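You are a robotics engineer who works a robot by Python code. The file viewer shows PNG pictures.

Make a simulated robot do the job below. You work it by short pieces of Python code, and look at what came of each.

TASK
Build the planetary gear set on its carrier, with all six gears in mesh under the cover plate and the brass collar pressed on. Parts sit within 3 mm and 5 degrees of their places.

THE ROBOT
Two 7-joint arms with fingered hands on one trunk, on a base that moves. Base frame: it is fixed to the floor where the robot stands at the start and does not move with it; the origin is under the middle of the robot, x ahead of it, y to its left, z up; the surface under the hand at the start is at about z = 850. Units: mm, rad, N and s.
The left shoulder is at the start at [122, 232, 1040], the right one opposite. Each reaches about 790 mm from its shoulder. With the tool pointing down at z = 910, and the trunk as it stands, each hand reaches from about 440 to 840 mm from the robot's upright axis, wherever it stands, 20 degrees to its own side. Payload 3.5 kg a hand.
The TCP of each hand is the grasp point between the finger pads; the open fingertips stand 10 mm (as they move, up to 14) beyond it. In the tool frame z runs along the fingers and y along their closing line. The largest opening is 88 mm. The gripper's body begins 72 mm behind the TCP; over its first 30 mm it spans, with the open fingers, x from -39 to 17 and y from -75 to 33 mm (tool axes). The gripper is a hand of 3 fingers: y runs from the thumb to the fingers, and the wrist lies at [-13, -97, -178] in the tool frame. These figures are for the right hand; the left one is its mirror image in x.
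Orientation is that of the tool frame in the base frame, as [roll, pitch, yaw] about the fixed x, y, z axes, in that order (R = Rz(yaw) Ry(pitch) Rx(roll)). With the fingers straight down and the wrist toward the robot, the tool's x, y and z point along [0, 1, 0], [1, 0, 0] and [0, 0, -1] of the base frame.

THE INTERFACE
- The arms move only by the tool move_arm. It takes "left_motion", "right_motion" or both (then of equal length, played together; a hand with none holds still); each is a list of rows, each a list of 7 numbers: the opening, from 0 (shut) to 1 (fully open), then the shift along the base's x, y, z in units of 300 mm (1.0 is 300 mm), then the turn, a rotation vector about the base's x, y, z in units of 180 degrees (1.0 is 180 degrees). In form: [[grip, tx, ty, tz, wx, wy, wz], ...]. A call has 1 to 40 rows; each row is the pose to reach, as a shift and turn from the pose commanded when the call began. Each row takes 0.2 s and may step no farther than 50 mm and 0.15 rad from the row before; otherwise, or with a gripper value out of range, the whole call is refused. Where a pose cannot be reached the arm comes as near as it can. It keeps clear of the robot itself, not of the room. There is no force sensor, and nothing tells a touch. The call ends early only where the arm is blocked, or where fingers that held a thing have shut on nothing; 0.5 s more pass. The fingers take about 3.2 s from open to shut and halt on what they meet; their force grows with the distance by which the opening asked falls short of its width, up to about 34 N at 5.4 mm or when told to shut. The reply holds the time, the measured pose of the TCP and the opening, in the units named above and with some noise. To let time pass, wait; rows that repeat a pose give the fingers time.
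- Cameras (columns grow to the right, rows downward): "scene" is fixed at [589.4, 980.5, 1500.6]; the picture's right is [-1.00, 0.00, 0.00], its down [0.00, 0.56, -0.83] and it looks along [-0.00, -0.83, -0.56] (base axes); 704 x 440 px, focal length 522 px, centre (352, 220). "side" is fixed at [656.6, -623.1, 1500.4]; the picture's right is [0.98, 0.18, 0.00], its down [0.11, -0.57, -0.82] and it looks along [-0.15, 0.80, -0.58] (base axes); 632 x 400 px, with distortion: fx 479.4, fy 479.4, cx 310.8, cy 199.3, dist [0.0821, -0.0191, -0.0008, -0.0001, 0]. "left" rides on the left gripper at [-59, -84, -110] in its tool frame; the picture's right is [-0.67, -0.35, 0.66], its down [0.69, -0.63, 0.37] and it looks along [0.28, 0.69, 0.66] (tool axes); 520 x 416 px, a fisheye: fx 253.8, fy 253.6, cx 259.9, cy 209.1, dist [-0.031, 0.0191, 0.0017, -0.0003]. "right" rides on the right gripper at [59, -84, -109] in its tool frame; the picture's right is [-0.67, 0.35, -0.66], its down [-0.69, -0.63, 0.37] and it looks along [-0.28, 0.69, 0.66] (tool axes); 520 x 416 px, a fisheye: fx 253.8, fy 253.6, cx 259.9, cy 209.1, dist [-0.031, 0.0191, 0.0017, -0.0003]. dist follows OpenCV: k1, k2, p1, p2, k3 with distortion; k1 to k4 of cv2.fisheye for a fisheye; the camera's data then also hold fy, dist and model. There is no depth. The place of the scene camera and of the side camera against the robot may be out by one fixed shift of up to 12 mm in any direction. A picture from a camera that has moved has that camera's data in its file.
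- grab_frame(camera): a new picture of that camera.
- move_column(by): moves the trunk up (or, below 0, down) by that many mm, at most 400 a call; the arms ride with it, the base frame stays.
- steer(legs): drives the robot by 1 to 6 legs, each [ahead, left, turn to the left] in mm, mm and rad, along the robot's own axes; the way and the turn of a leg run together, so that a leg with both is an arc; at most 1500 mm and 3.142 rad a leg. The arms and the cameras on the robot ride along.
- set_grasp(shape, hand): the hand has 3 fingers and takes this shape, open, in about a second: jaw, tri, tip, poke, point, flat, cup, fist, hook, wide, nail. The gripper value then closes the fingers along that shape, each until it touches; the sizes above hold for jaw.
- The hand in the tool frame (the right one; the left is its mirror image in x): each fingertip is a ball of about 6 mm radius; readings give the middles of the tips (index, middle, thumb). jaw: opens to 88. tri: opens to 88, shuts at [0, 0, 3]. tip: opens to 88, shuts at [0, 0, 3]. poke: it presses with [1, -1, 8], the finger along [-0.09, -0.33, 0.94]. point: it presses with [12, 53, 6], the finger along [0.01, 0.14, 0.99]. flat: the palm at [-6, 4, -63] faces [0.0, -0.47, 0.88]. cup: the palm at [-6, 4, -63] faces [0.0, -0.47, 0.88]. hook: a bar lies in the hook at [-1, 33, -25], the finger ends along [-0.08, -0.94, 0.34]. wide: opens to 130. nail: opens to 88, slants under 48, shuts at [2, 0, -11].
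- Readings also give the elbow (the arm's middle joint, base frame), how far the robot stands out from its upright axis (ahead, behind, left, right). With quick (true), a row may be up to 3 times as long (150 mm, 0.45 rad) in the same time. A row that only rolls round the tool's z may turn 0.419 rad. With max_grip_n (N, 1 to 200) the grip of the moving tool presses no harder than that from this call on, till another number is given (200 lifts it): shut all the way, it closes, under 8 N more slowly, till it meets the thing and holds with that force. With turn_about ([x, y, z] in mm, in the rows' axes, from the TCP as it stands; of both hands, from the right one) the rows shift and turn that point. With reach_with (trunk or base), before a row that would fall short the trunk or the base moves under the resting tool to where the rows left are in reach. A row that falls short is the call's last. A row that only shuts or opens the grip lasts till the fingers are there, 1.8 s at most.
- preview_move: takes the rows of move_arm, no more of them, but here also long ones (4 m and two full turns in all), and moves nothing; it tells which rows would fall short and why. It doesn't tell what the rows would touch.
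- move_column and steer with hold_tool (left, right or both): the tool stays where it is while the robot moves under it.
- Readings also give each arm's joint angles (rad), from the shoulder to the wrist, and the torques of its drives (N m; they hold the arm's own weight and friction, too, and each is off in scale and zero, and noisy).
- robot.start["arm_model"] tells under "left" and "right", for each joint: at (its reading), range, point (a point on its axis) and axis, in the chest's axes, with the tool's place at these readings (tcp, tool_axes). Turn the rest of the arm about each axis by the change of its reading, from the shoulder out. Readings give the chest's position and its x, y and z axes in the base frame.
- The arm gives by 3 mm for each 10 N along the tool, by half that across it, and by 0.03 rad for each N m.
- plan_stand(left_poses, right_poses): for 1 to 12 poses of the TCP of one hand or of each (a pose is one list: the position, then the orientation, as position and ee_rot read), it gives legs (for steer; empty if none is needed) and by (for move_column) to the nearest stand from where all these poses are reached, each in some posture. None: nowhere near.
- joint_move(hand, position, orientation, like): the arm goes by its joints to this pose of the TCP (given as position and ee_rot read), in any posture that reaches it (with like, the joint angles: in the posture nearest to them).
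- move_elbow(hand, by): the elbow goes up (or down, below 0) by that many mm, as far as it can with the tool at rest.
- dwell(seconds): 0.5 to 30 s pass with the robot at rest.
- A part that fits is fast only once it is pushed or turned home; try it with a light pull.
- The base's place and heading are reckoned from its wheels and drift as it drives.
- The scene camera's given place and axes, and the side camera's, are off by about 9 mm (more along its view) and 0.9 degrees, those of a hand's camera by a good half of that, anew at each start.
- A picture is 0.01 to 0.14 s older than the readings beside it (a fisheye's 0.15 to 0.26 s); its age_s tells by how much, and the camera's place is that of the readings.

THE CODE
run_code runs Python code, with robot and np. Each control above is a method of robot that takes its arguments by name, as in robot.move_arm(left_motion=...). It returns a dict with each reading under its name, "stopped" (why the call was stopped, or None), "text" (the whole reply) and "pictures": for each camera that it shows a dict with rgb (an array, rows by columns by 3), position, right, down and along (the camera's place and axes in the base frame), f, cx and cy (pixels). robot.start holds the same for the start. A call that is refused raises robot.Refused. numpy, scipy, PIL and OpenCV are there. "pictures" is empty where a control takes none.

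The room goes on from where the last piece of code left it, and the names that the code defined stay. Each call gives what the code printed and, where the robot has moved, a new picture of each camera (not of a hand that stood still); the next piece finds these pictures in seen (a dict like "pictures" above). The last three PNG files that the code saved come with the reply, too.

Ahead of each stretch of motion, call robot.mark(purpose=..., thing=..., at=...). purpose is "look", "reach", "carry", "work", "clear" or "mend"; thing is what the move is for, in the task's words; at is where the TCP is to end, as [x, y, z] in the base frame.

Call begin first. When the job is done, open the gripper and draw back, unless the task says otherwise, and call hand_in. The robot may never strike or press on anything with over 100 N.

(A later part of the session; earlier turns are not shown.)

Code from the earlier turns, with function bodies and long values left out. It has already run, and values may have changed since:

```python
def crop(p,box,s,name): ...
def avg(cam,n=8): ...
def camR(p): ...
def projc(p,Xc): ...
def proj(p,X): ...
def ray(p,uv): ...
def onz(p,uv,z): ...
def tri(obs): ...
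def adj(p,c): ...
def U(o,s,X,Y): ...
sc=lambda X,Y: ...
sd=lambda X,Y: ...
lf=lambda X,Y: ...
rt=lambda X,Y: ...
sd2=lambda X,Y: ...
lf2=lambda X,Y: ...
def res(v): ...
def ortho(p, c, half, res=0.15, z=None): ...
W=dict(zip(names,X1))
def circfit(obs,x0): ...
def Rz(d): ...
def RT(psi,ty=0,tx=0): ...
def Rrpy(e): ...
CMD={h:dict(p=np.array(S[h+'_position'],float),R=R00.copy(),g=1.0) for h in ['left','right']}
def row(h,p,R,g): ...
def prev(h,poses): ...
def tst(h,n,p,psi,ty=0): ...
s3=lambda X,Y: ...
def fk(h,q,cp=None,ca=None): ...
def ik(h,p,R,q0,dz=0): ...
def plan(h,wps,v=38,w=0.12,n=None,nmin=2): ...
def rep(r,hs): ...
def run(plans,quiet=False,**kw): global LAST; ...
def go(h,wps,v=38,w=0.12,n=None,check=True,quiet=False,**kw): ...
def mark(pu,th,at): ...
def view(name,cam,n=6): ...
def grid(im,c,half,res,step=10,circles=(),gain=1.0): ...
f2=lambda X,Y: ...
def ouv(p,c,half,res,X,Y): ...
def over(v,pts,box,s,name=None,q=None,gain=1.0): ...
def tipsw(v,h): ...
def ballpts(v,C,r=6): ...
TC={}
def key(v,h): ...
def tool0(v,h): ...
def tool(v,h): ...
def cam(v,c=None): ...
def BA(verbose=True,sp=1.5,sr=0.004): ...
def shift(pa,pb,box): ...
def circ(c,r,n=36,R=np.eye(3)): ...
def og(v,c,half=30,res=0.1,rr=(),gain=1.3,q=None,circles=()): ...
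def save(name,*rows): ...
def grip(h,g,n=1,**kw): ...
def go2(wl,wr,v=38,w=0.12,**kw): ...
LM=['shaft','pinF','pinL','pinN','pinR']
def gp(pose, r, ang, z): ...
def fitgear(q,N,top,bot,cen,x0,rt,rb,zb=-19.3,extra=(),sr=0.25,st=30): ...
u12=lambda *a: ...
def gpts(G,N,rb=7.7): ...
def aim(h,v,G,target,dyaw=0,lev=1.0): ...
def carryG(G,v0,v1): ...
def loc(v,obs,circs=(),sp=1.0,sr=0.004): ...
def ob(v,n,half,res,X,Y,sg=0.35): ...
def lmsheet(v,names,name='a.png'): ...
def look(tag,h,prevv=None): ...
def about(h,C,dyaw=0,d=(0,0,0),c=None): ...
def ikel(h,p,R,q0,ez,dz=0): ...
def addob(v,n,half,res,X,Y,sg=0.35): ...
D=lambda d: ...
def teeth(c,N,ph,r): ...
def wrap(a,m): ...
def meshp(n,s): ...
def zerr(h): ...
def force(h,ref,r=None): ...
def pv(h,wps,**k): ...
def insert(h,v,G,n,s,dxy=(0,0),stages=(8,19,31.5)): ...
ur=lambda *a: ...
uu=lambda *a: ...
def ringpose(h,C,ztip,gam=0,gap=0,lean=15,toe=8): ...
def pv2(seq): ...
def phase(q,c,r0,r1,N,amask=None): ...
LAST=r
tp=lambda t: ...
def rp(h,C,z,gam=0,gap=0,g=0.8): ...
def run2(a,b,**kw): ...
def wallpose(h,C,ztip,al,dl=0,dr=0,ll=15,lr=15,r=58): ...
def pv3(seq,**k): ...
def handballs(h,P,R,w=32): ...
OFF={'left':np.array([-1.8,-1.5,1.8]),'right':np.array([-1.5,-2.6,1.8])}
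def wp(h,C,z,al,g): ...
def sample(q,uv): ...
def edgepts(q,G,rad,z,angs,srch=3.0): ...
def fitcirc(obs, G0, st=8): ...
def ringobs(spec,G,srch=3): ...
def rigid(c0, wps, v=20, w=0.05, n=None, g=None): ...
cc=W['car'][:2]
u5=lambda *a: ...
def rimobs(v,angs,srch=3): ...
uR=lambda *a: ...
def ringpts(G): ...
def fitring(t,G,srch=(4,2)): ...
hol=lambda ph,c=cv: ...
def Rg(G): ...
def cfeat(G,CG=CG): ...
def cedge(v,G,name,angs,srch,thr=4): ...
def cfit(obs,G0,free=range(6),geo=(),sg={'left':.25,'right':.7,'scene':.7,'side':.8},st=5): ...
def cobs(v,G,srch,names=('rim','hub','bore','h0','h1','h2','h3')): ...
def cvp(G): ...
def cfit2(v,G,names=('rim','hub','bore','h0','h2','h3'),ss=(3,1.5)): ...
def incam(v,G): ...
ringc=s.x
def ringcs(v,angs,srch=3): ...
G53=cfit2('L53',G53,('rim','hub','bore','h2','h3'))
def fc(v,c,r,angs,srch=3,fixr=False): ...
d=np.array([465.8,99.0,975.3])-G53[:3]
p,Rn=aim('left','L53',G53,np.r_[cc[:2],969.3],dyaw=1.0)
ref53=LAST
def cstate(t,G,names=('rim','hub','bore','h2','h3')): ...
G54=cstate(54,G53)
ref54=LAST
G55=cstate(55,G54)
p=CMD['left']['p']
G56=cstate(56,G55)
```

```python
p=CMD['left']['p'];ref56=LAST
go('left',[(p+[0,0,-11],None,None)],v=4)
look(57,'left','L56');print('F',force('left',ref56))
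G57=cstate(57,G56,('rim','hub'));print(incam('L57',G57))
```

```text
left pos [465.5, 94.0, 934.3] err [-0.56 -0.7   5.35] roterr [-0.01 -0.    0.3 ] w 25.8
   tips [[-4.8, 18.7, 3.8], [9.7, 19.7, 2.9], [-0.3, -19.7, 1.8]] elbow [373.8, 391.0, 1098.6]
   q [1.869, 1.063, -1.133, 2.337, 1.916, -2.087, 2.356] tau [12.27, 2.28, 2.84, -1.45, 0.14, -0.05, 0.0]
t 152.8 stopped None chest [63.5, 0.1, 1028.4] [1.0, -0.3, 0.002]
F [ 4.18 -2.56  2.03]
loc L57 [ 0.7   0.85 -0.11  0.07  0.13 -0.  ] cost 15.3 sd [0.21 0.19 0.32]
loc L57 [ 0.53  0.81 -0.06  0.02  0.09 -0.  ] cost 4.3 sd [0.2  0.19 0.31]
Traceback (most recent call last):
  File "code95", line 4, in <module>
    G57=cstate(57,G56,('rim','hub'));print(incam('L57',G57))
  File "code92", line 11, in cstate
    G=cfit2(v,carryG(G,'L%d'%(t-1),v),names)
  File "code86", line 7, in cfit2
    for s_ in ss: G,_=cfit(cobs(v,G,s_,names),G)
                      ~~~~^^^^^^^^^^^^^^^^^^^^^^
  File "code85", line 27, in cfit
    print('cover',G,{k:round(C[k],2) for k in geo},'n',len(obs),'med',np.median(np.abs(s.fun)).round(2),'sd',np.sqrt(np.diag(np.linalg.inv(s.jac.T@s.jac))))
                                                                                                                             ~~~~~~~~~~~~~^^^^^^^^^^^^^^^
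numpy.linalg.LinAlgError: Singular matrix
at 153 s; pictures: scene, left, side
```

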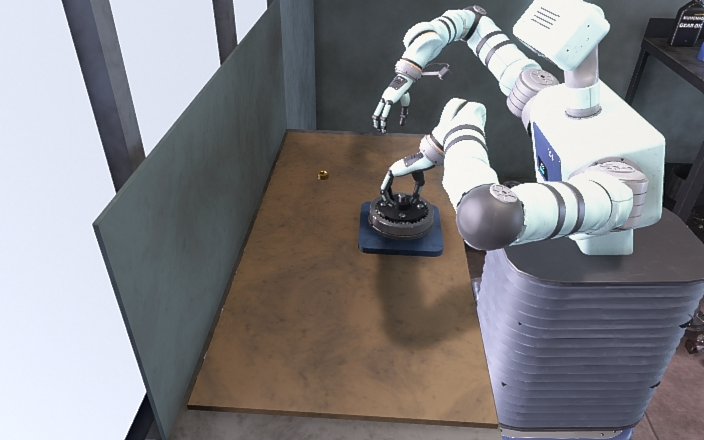

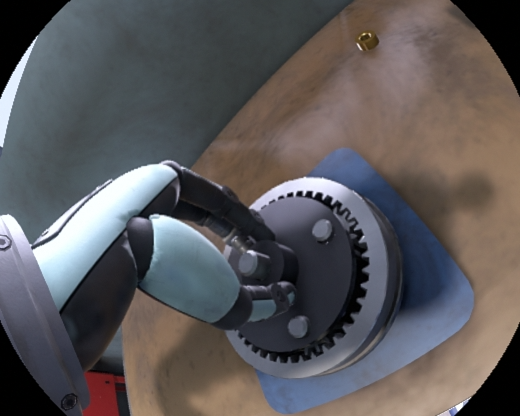

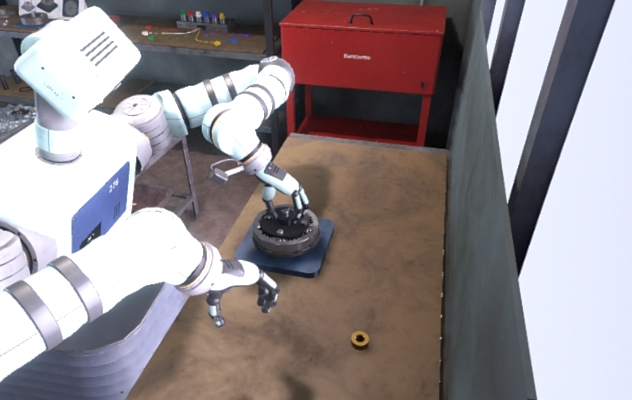

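```python
G=carryG(G56,'L56','L57')
for s_ in (3,1.5): G,_=cfit(cobs('L57',G,s_,('rim','hub')),G,free=(0,1,2,3,4))
G57=G;Gs=np.r_[cc[:2],936.2,0,0,-3.4]
over('L57',cvp(G57)+[W[n] for n in LM],(205,170,415,385),5,'a.png',gain=1.4)
save('b.png',[over('sd57',cvp(Gs),(250,180,322,255),9,gain=1.3),over('sc57',cvp(Gs),(366,165,438,240),9,gain=1.3)])
co=W['collar'];colp=lambda c:circ(c,15,24)+circ(c-[0,0,12],15,24)+circ(c,7,12)
u=proj(cam('sd57'),co).round().astype(int);w=proj(cam('sc57'),co).round().astype(int)
save('c.png',[over('sd57',colp(co),(u[0]-16,u[1]-14,u[0]+16,u[1]+18),15),over('sc57',colp(co),(w[0]-16,w[1]-14,w[0]+16,w[1]+18),15)])
for psi in (0,15,30,40):
    print(psi,prev('right',[(np.r_[co[:2],900],RT(psi)),(np.r_[co[:2],872],RT(psi)),(np.r_[co[:2],970],RT(psi)),(np.r_[cc[:2],970],RT(psi)),(np.r_[cc[:2],940],RT(psi))]).split('\n')[0])
```

```text
cover [465.08  96.49 936.73  -0.18   0.09  -3.64] {} n 75 med 0.75 sd [0.11 0.11 0.18 0.21 0.19]
cover [465.06  96.49 936.76  -0.18   0.06  -3.64] {} n 69 med 0.44 sd [0.11 0.1  0.16 0.22 0.2 ]
0 right hand would fall short: row 4, 5 (row 4: the arm would meet the other arm; short by 96.0 mm and 0.0 rad; the last pose is in reach with the trunk moved by 150.0 mm; with reach_with the robot looks for a place from which the rows are in reach)
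15 right hand would fall short: row 4, 5 (row 4: the arm would meet the other arm; short by 85.0 mm and 0.0 rad; the last pose is in reach with the trunk moved by 150.0 mm; with reach_with the robot looks for a place from which the rows are in reach)
30 right hand would fall short: row 4, 5 (row 4: the arm would meet the other arm; short by 60.0 mm and 0.0 rad; the last pose is in reach with the trunk moved by 100.0 mm; with reach_with the robot looks for a place from which the rows are in reach)
40 right hand would fall short: row 1, 2, 3, 4, 5 (row 1: joint 7 at its end (1 is at the shoulder); short by 60.0 mm and 0.0 rad; the last pose is in reach with the trunk moved by 100.0 mm; with reach_with the robot looks for a place from which the rows are in reach)
at 153 s; pictures: scene, side, a.png, b.png, c.png
```

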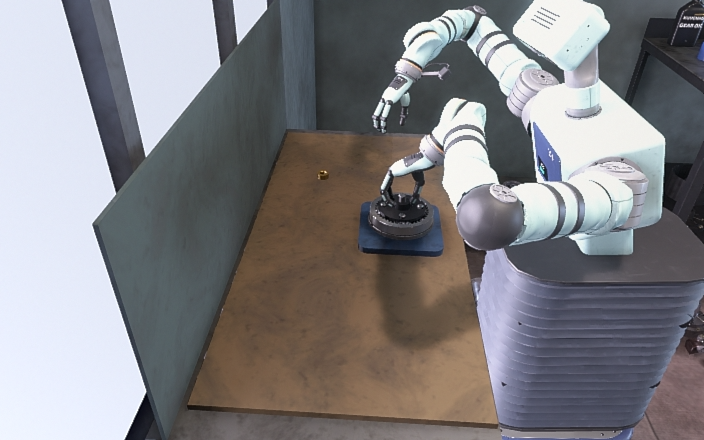

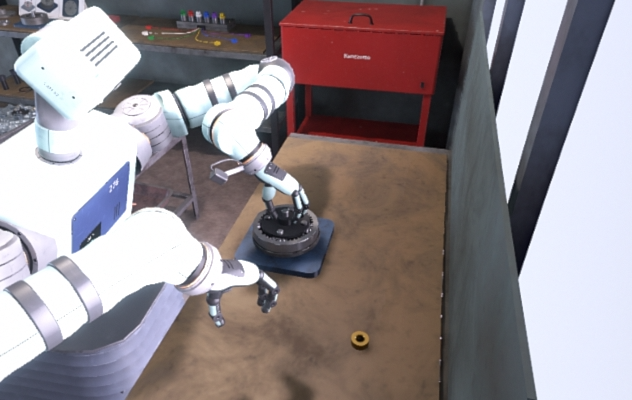

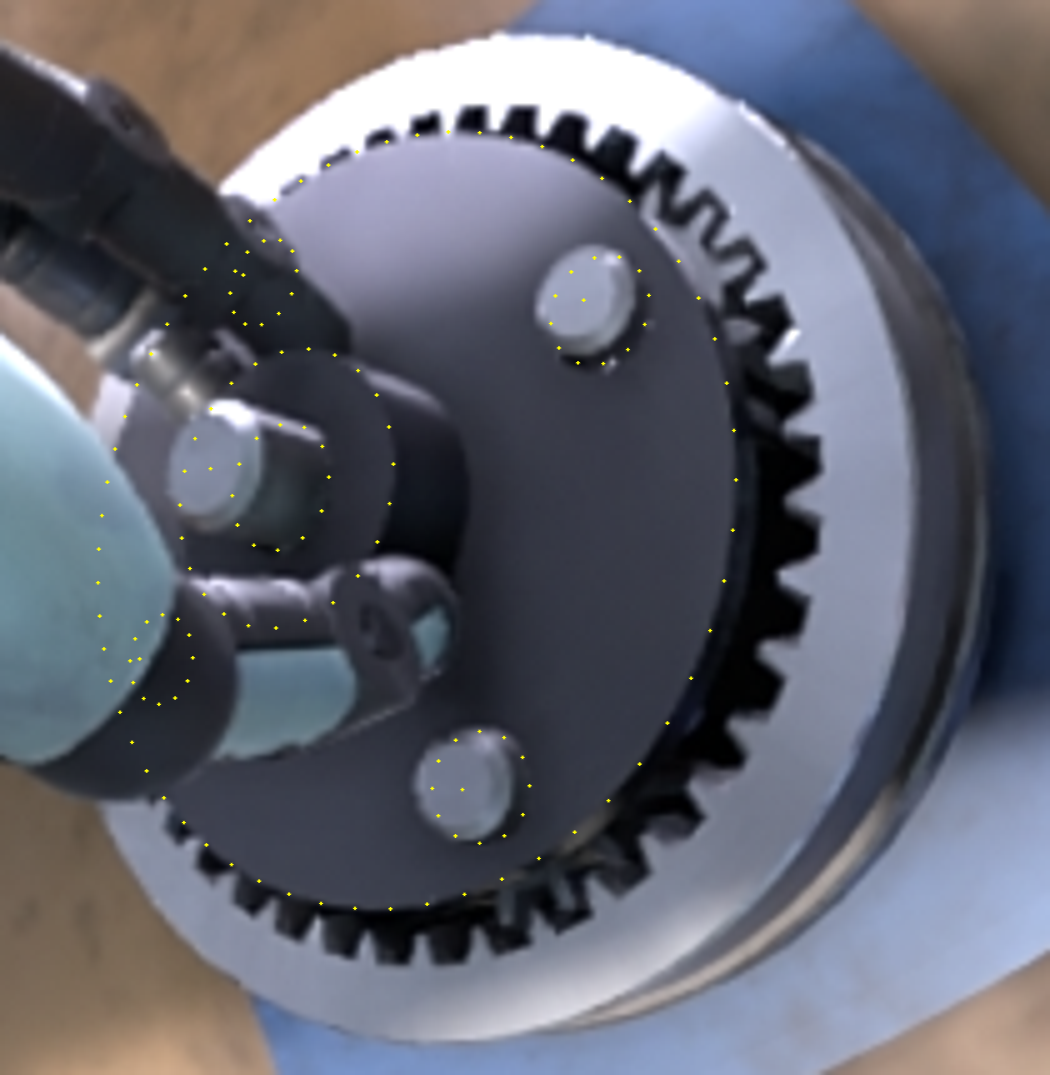

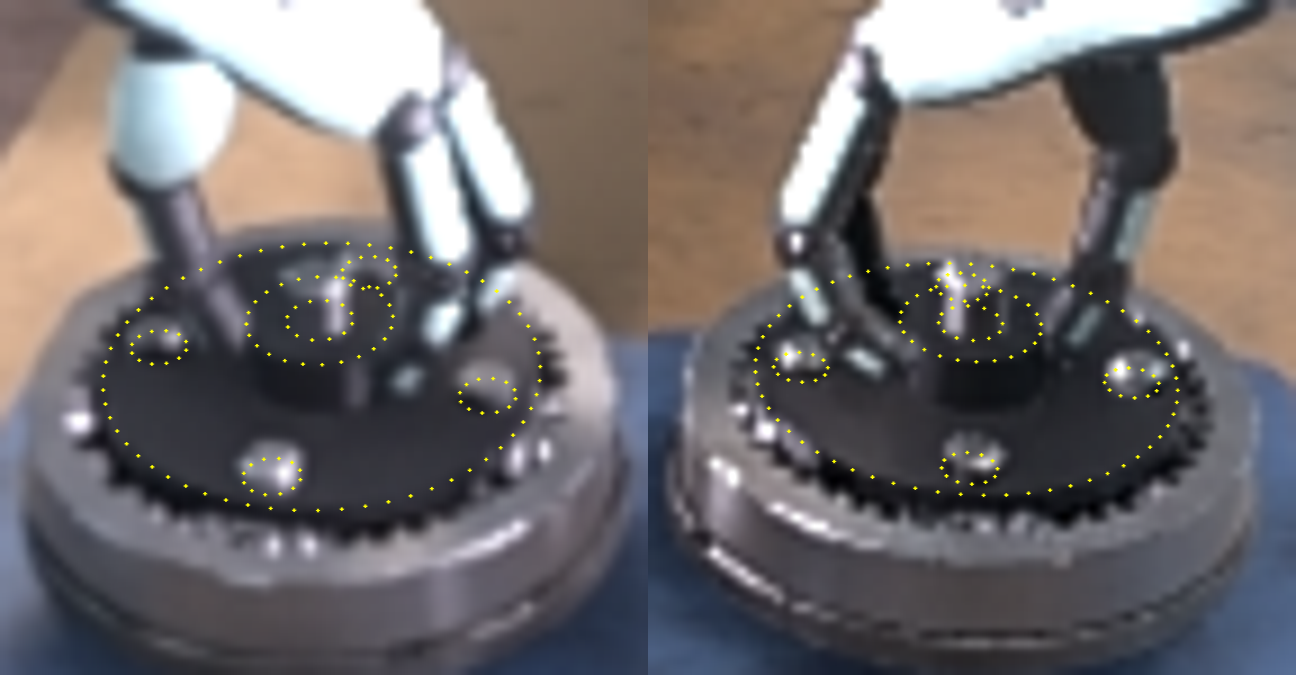

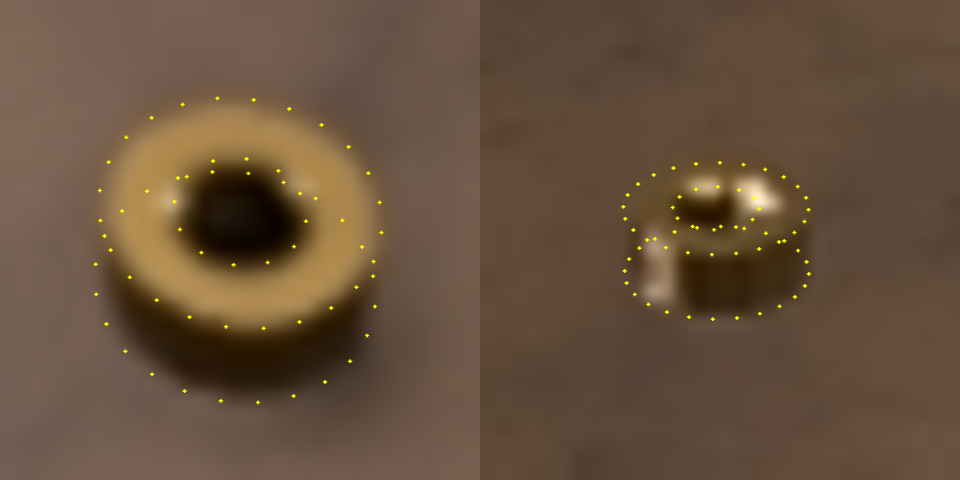

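```python
p=CMD['left']['p'];R_=CMD['left']['R']
mark('clear','cover plate',[440,255,975])
run({'left':[(p+[0,0,1.5],R_,0.44)]*5+[(p+[0,0,z],R_,0.44) for z in (5,12,22,32,38)]})
look(58,'left','L57')
over('L58',cvp(Gs)+[W[n] for n in LM],(225,180,435,395),4,'a.png',gain=1.4);
gcR=np.array([-1,-0.5,3.3]);Rk=RT(25)
pk=np.r_[co[:2],870.2]-Rk@gcR-OFF['right'];print(pk)
wl=[((460,150,982),RT(-15),None),((440,255,975),RT(-45),None)]
wr=[(pk+[-50,-18,68],RT(28),None),(pk+[0,0,24],Rk,0.58)]
print(pv('left',wl),pv('right',wr))
```

```text
left pos [463.4, 93.4, 969.5] err [-2.66 -1.3   2.55] roterr [0.11 0.23 0.19] w 37.6
   tips [[-5.0, 24.9, 4.5], [9.5, 25.4, 2.8], [0.2, -26.7, 1.4]] elbow [362.9, 390.5, 1123.7]
   q [1.963, 1.086, -1.114, 2.295, 2.028, -2.096, 2.321] tau [13.08, 2.05, 3.34, -2.8, -0.4, -0.06, 0.06]
t 155.2 stopped None chest [63.4, 0.2, 1028.3] [1.0, -0.3, 0.002]
[ 636.65 -117.27  871.7 ]
every row is in reach every row is in reach
at 155 s; pictures: scene, left, side, a.png
```

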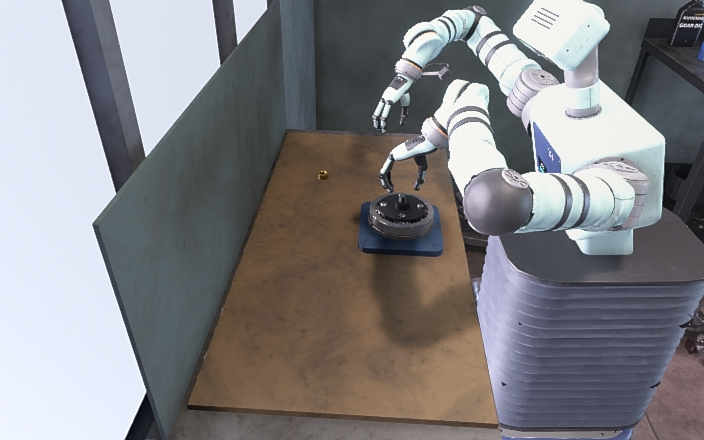

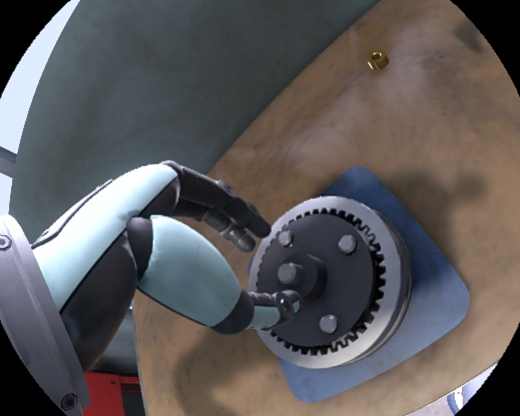

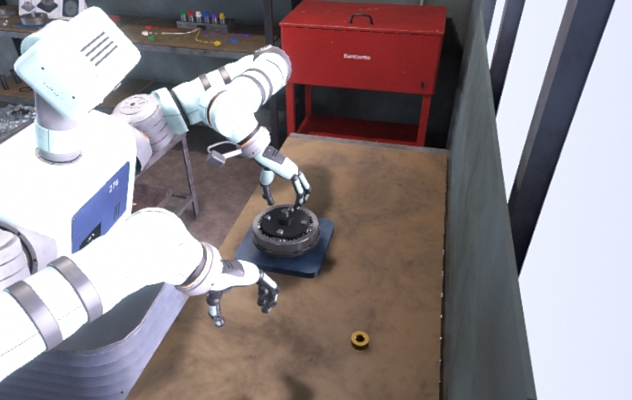

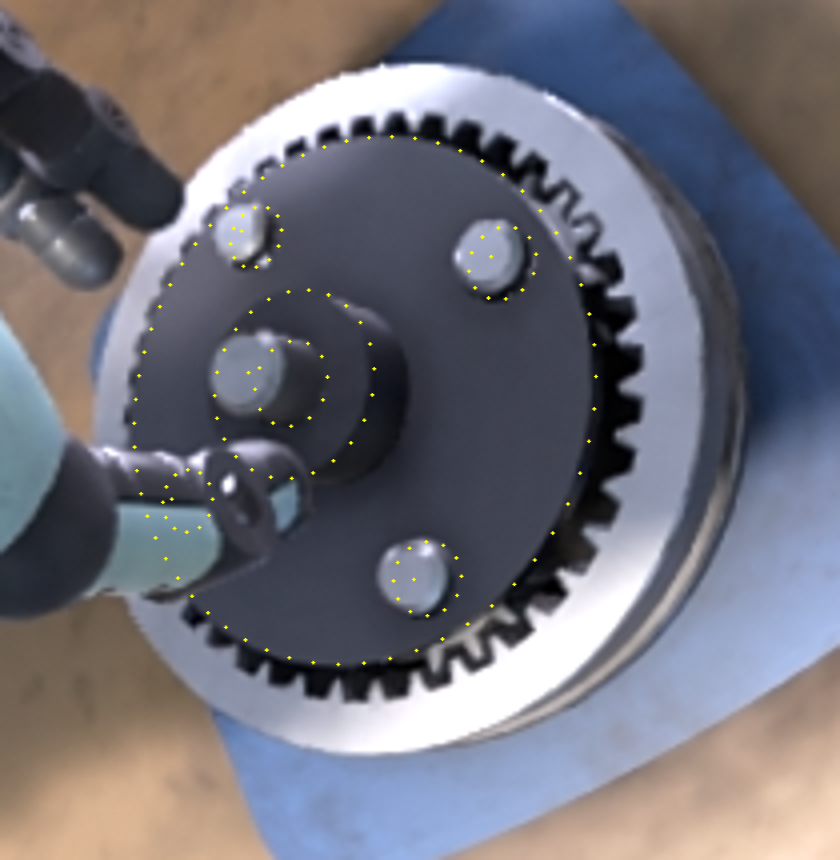

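```python
mark('reach','brass collar',pk)
go2(wl,wr)
look(59,'right');view('L59','left')
Gk=np.r_[co,0,0,0]
kp=lambda G:list(gp(G,14.8,np.arange(0,360,12),0))+list(gp(G,14.8,np.arange(0,360,12),-12))+list(gp(G,7.2,np.arange(0,360,20),0))
over('R59',kp(Gk)+list(tipsw('R59','right')),(190,195,310,325),7,'a.png',gain=1.3);
save('b.png',[over('sd59',kp(Gk)+list(tipsw('R59','right')),(325,290,395,360),8,gain=1.3),over('sc59',kp(Gk)+list(tipsw('R59','right')),(288,130,358,200),8,gain=1.3)])
```

```text
left pos [439.6, 253.6, 975.3] err [-0.4 -1.4  0.3] roterr [-0.02 -0.02  0.21] w 37.6
   tips [[-5.0, 24.9, 4.5], [9.5, 25.4, 2.8], [0.2, -26.7, 1.4]] elbow [168.8, 523.6, 1102.5]
   q [0.698, 1.829, 0.01, 2.229, 2.309, -1.257, 0.422] tau [6.26, 5.32, 3.17, -3.06, 0.0, 0.25, 0.06]
right pos [634.8, -120.5, 895.7] err [-1.85 -3.23  0.  ] roterr [-0.19  0.01  0.11] w 51.1
   tips [[5.8, 31.2, 3.6], [-10.6, 32.0, 3.0], [0.0, -31.9, 1.5]] elbow [368.7, -398.2, 1102.4]
   q [1.901, 1.101, -1.454, 1.7, -2.072, 1.107, -2.735] tau [14.09, 3.99, 5.89, -1.07, 0.0, -0.39, -0.15]
t 158.3 stopped None chest [63.6, 1.6, 1028.8] [1.0, -0.3, 0.002]
at 158 s; pictures: scene, right, left, side, a.png, b.png
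```

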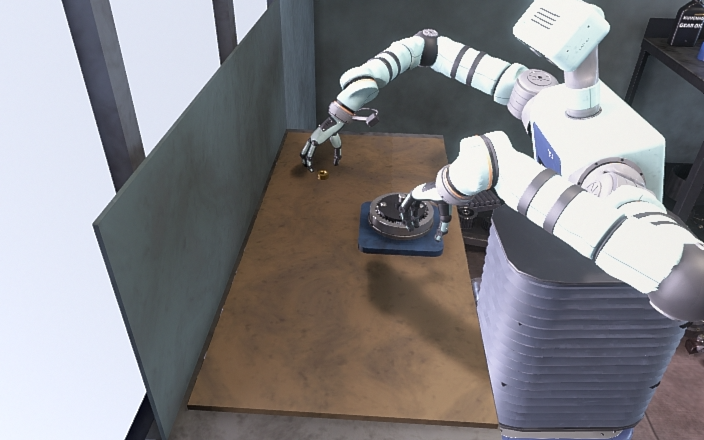

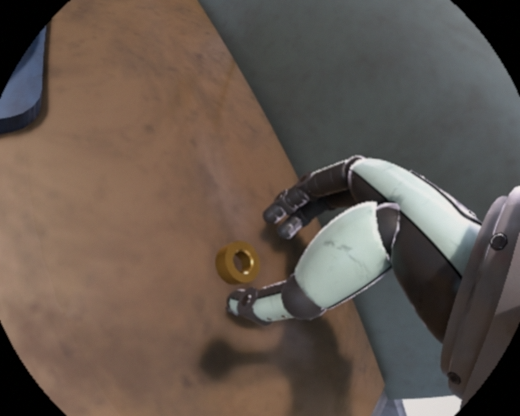

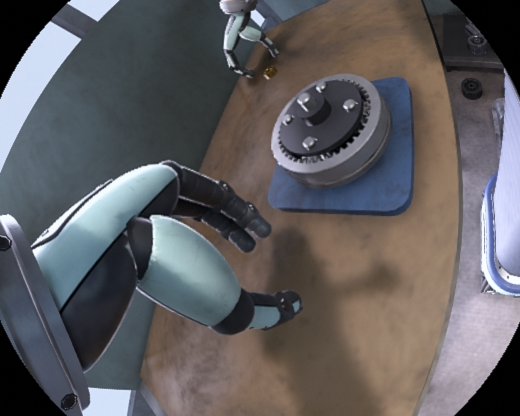

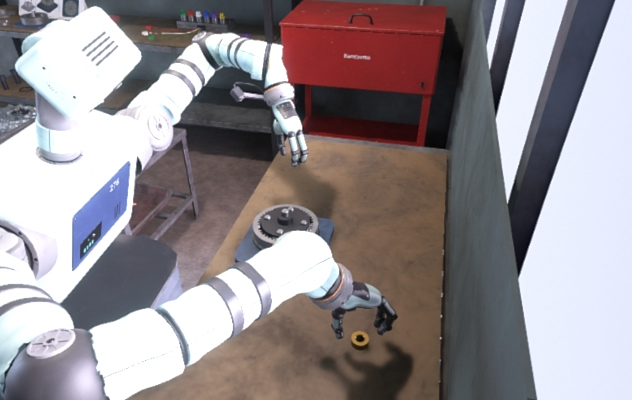

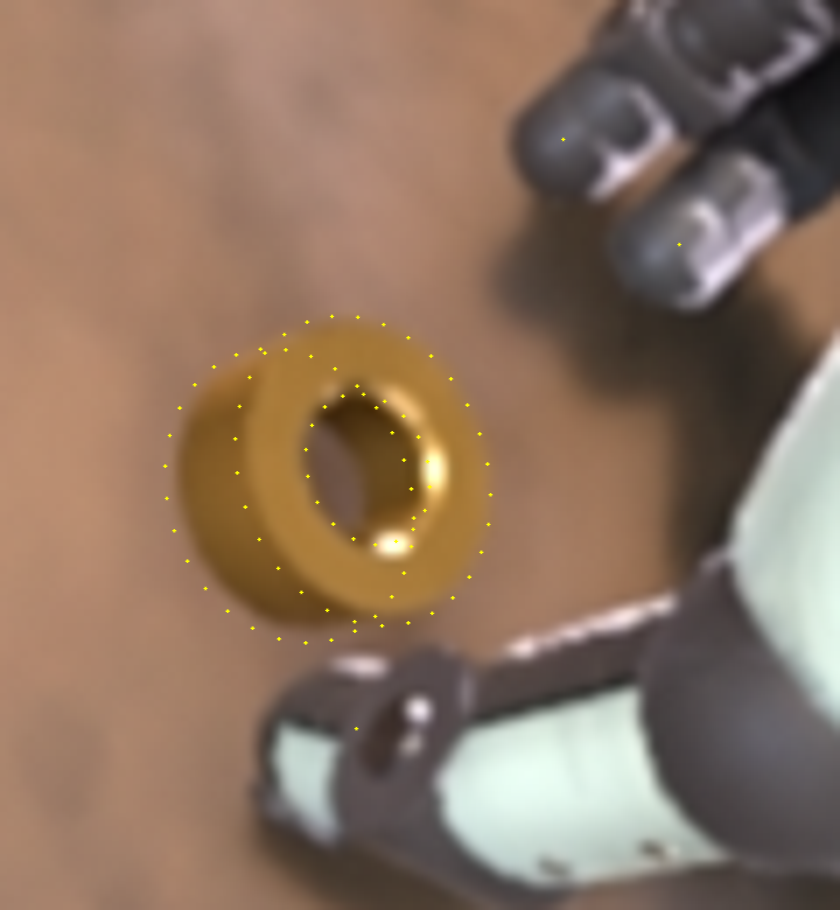

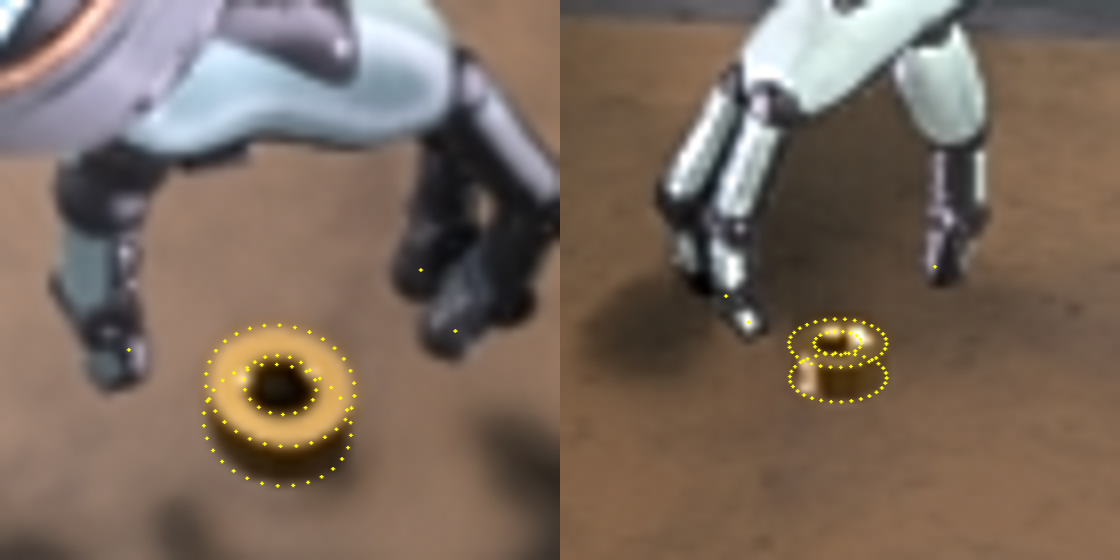

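```python
q=cam('R59');d=q['position']-co;a0=np.degrees(np.arctan2(d[1],d[0]));print(a0)
print(fc('R59',co,14,range(0,360,8),2))
for z in (862,863,864): print(z,fc('R59',np.r_[co[:2]+[.4,.2],z],14,np.arange(a0-75,a0+76,6),2))
print(fc('sd59',co,14,range(0,360,8),3))
P,R=tool('R59','right');c=np.r_[fc('R59',co,14,range(0,360,8),2)[0][:2],co[2]];print('in tool',R.T@(c-P),P,CMD['right']['p'])
bp=[x for t in tipsw('R59','right') for x in circ(t,0.01,1)]
save('a.png',[og('R59',c,20,0.08,rr=(7.2,8.2,14)),og('sd59',c,20,0.08,rr=(7.2,14))])
```

```text
169.19118892049315
(array([ 635.76, -120.83,   14.05]), 45)
862 (array([ 635.71, -120.94,   13.57]), 26)
863 (array([ 634.91, -120.76,   13.42]), 26)
864 (array([ 634.15, -120.65,   13.3 ]), 26)
(array([ 635.24, -121.41,   14.11]), 45)
in tool [-0.64  0.76 21.13] [ 634.8 -120.5  895.7] [ 636.65 -117.27  895.7 ]
at 158 s; pictures: a.png
```

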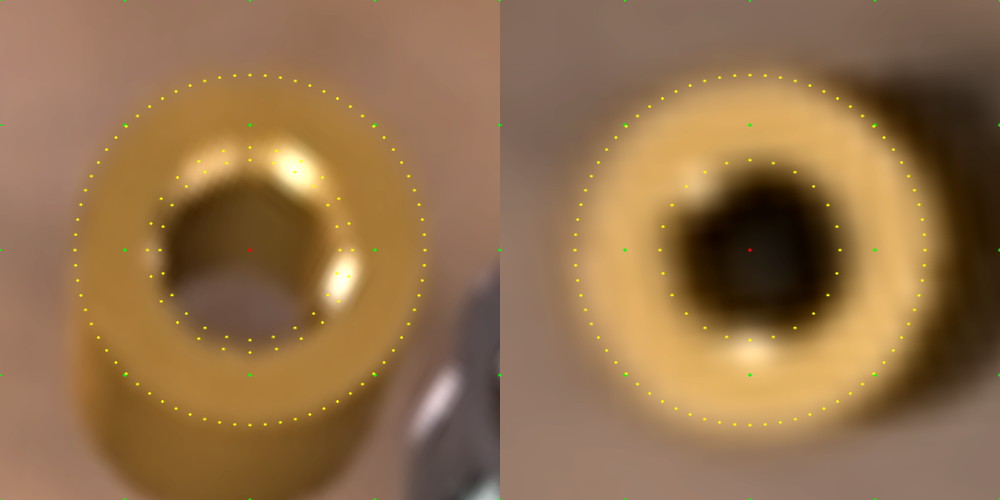

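```python
pk=CMD['right']['p']+R@(R.T@(c-P)-np.array([-1,-0.3,-2.1]));print(pk)
mark('reach','brass collar',pk)
go('right',[(pk,None,0.47)],v=14)
grip('right',0.0,n=5,max_grip_n=10)
look(60,'right')
def kfit(v,G,angs=range(0,360,8),srch=(2.5,1.5),bot=75,st=4):
    q=cam(v);d=q['position']-G[:3];a0=np.degrees(np.arctan2(d[1],d[0]))
    for s_ in srch: G=fitcirc(ringobs([(v,14.05,0,angs,.25),(v,13.7,-11.9,np.arange(a0-bot,a0+bot+1,6),.3)],G,s_),G,st)
    return G
over('R60',list(gp(Gk,14,np.arange(0,360,12),0))+list(gp(Gk,14,np.arange(0,360,12),-12))+list(tipsw('R60','right')),(205,200,315,310),8,'a.png',gain=1.3);
save('b.png',[over('sd60',ballpts('sd60',tipsw('R60','right')),(325,300,395,370),8,gain=1.3),over('sc60',ballpts('sc60',tipsw('R60','right')),(288,130,358,200),8,gain=1.3)])
```

```text
[ 637.46 -116.57  872.46]
right pos [635.9, -118.6, 873.6] err [-1.56 -2.03  1.14] roterr [-0.3  -0.04  0.11] w 40.6
   tips [[5.0, 26.3, 2.4], [-10.1, 26.8, 3.0], [-0.4, -26.1, 3.4]] elbow [370.5, -394.3, 1089.3]
   q [1.862, 1.08, -1.464, 1.693, -2.108, 1.07, -2.7] tau [14.01, 4.25, 6.02, -0.9, 0.03, -0.38, -0.16]
t 159.4 stopped None chest [63.6, 1.6, 1028.8] [1.0, -0.3, 0.002]
right pos [636.0, -118.8, 873.4] err [-1.46 -2.23  0.94] roterr [-0.19  0.01  0.11] w 22.0
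   tips [[4.9, 16.4, 3.0], [-9.6, 16.5, 2.6], [-0.5, -17.1, 1.4]] elbow [370.5, -394.3, 1089.3]
   q [1.861, 1.08, -1.464, 1.693, -2.108, 1.07, -2.7] tau [14.53, 3.87, 6.22, -0.83, -0.02, -0.41, -0.12]
t 161.5 stopped None chest [63.8, 1.6, 1028.8] [1.0, -0.3, 0.002]
at 162 s; pictures: scene, right, side, a.png, b.png
```

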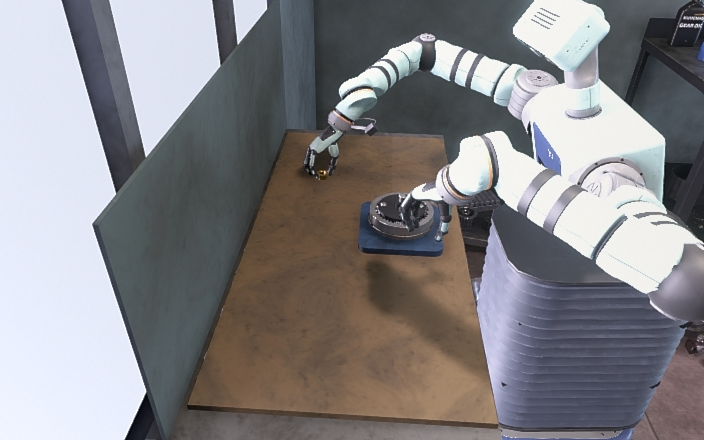

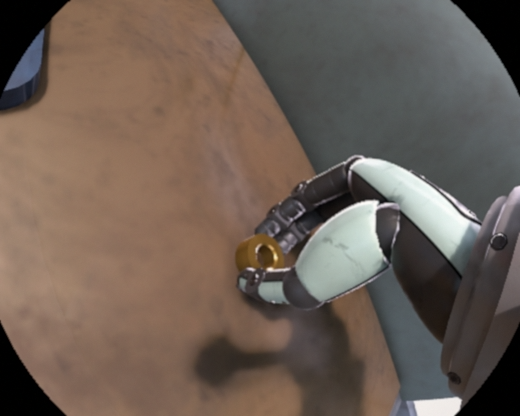

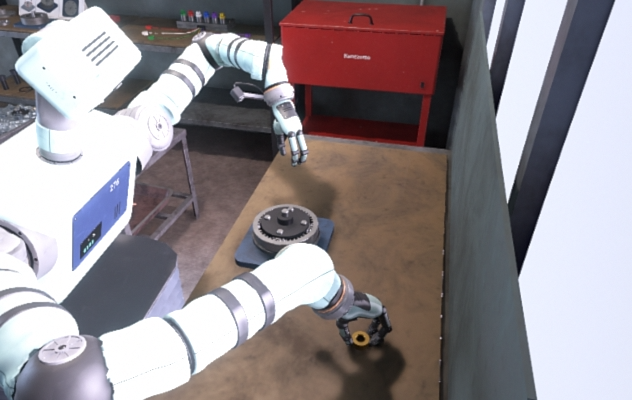

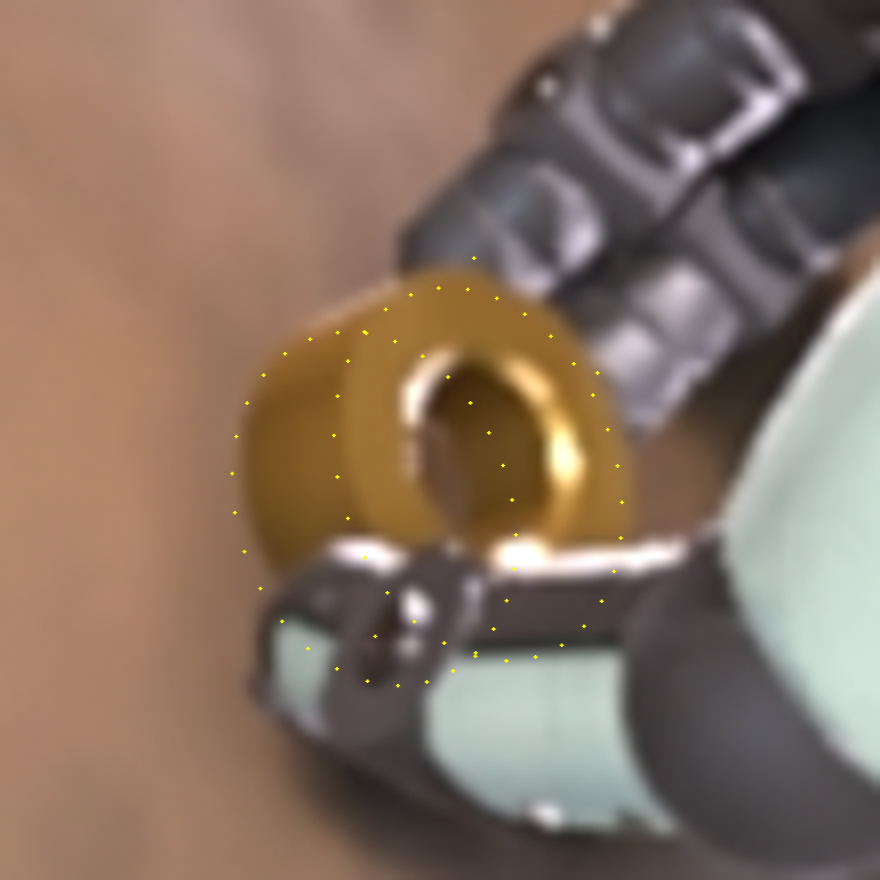

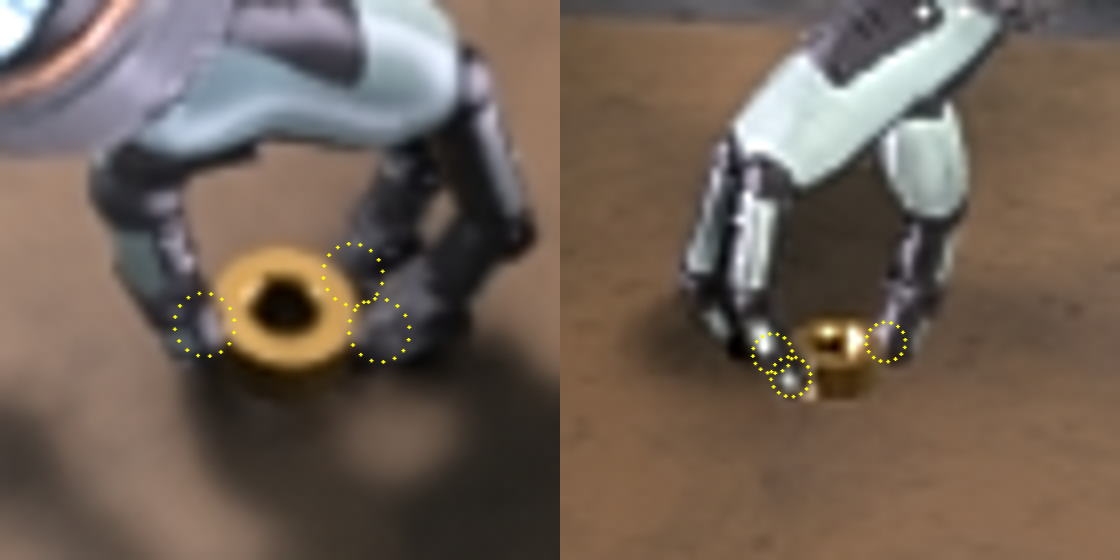

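```python
KA=list(range(-80,160,7))
def kfit(v,G,angs=KA,bots=range(100,195,6),srch=(2.5,1.5),st=3):
    for s_ in srch: G=fitcirc(ringobs([(v,14.05,0,angs,.25),(v,13.7,-11.9,bots,.3)],G,s_),G,st)
    P,R=tool(v,'right');print('collar in tool',R.T@(G[:3]-P),'in cam',incam(v,G));return G
kp=lambda G:list(gp(G,14,np.arange(0,360,12),0))+list(gp(G,14,np.arange(0,360,12),-12))
G60=kfit('R60',np.r_[co+[1.5,0.5,0],0,0,0])
over('R60',kp(G60),(205,200,315,310),8,'c.png',gain=1.3)
Gq=G60.copy();Gq[3:5]=0;P,R=tool('R60','right');Gq[:3]=P+R@[-1.3,0.2,-1.8]
p,Rn=aim('right','R60',Gq,np.r_[cc[:2],968.0]);print(p)
p0=CMD['right']['p']
mark('carry','brass collar',np.r_[cc[:2],947])
go('right',[(p0+[0,0,25],None,None),(p0+[-50,65,92],None,None),(p+[14,-18,12],None,None),(p,None,None)],v=30)
look(61,'right');view('L61','left')
G61=kfit('R61',carryG(G60,'R60','R61'))
over('R61',kp(G61)+[W[n] for n in LM],(150,180,310,340),6,'a.png',gain=1.3);
save('b.png',[over('sd61',kp(G61),(255,175,320,240),10,gain=1.3),over('L61',kp(G61)+[W[n] for n in LM],(245,35,375,165),5,gain=1.3)])
```

```text
circ [ 634.22 -119.86  877.21   -0.7     0.53] n 47 med 0.44 sd [0.55 0.15 0.58 0.96 0.8 ]
circ [ 634.46 -119.9   876.91   -0.06    0.38] n 47 med 0.51 sd [0.67 0.15 0.74 1.01 0.82]
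collar in tool [-0.35 -1.87 -3.51] in cam (array([  4.07,  27.23, 142.69]), array([ 37.62, -20.93, -37.81]))
[465.38  99.58 965.26]
right pos [465.3, 98.0, 966.2] err [-0.08 -1.58  0.94] roterr [ 0.09  0.08 -0.06] w 20.2
   tips [[4.9, 16.4, 3.0], [-9.0, 16.1, 3.8], [-1.2, -17.8, 3.0]] elbow [391.8, -240.8, 1174.8]
   q [2.281, 0.635, -1.421, 1.894, -2.224, 1.51, -2.155] tau [12.32, 4.95, 5.64, -1.82, -0.16, -0.37, -0.12]
t 164.8 stopped None chest [64.2, 2.5, 1029.7] [1.0, -0.3, 0.002]
circ [461.59  95.69 969.94   1.89   0.08] n 50 med 0.46 sd [0.66 0.12 0.67 0.77 0.7 ]
circ [461.4   95.7  970.12   1.71   0.34] n 47 med 0.4 sd [0.61 0.12 0.63 0.76 0.67]
collar in tool [-0.43 -4.51 -3.92] in cam (array([  3.92,  27.6 , 142.74]), array([ 38.29, -19.58, -37.85]))
at 165 s; pictures: scene, right, side, c.png, a.png, b.png
```

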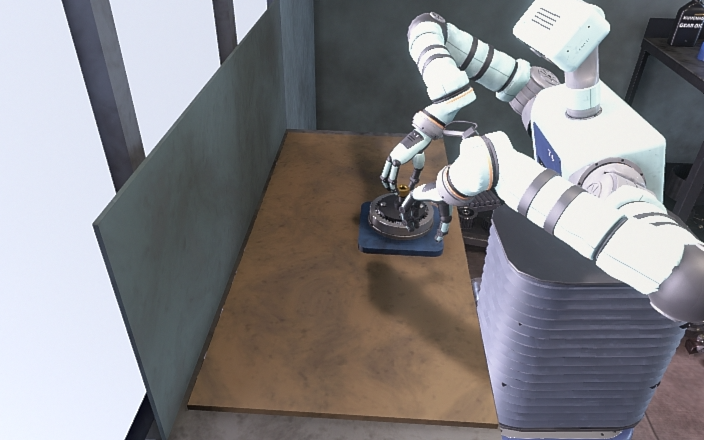

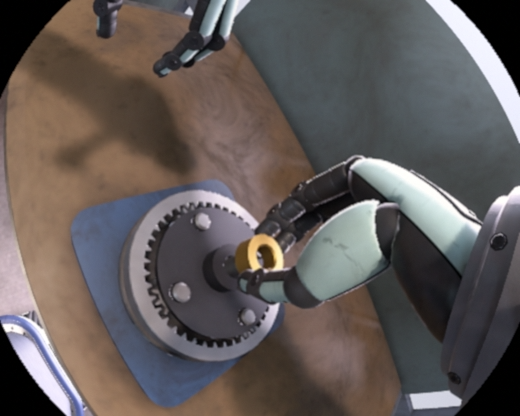

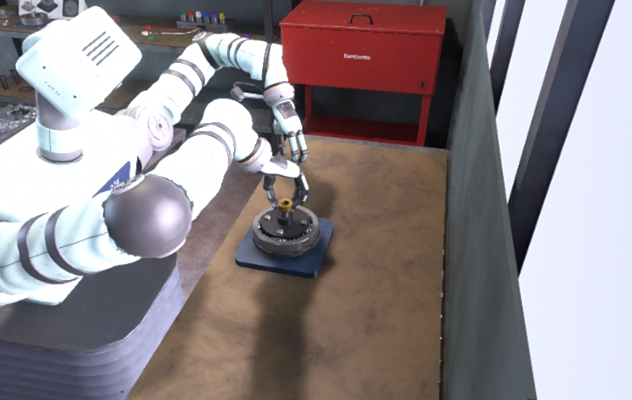

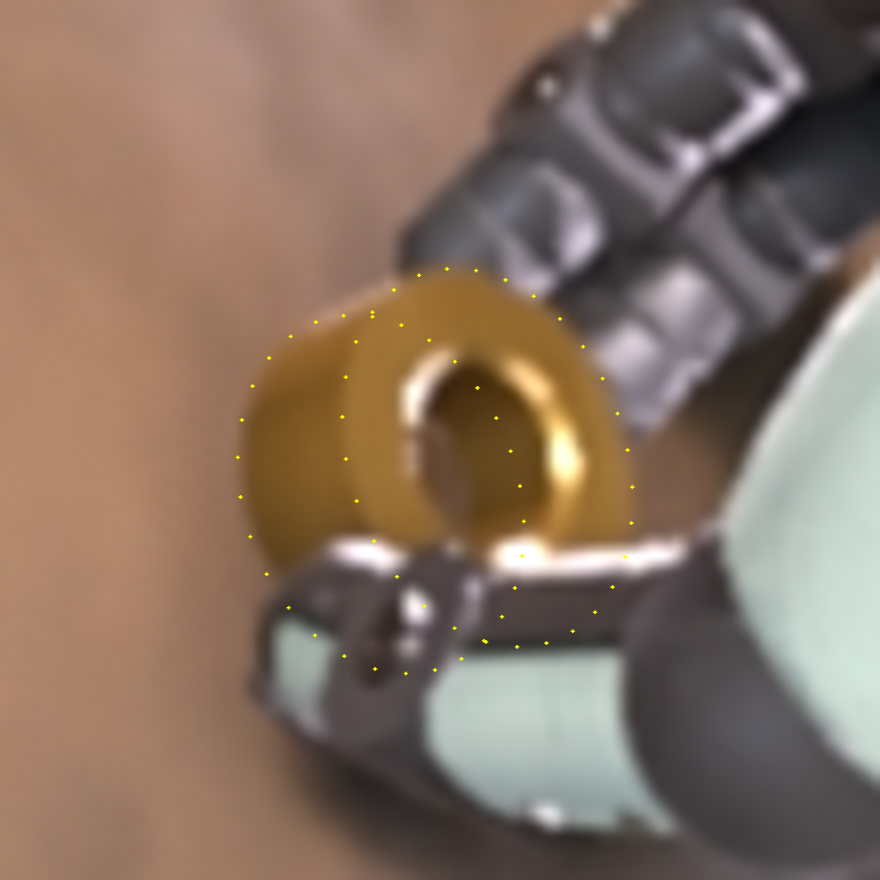

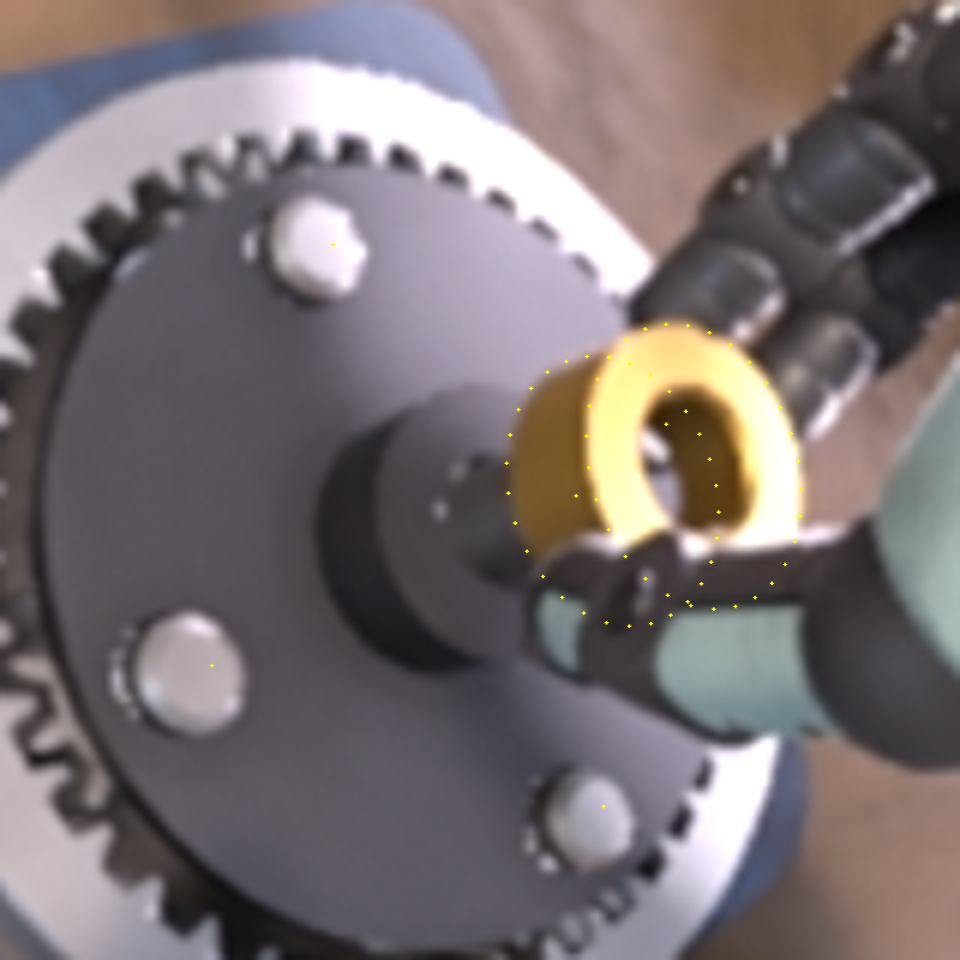

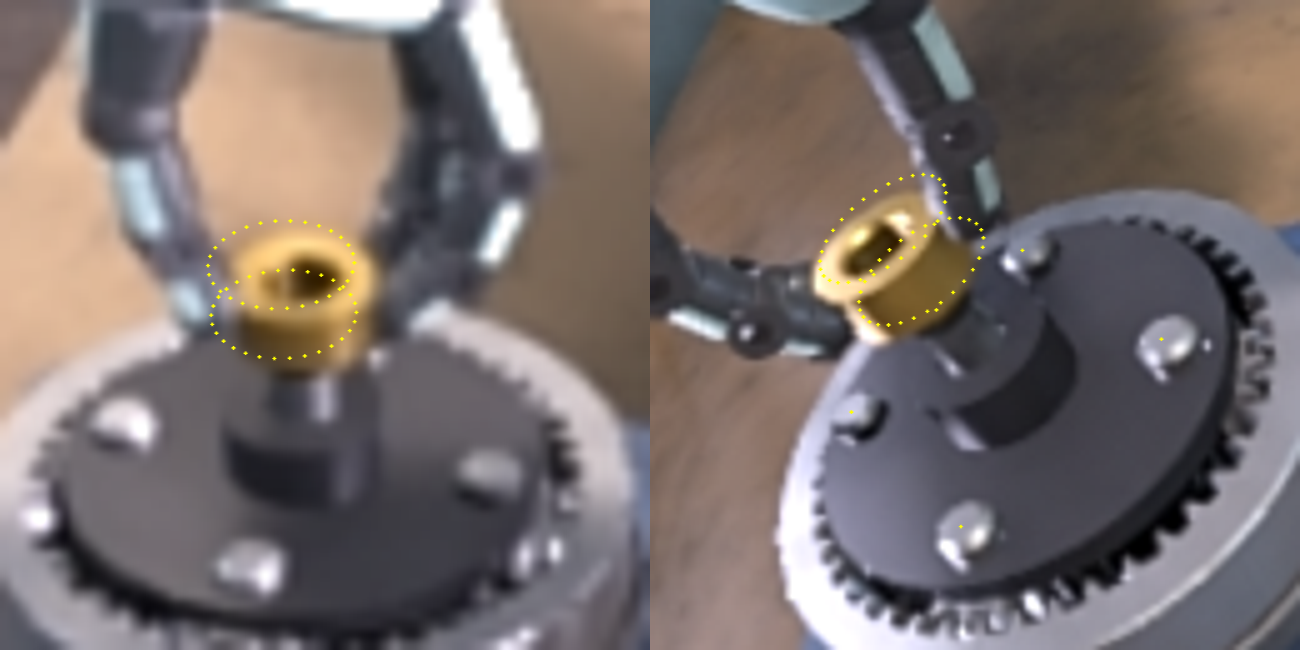

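```python
sheet=lambda v,names:[og(v,W[n],12,0.08,rr=(6 if n=='shaft' else 5,),gain=1.1) for n in names]
save('a.png',sheet('R61',['pinL','pinN','pinR','shaft']),sheet('L61',['pinL','pinN','pinR','pinF']),sheet('L59',['pinL','pinN','pinF','shaft']))
```

```text
at 165 s; pictures: a.png
```

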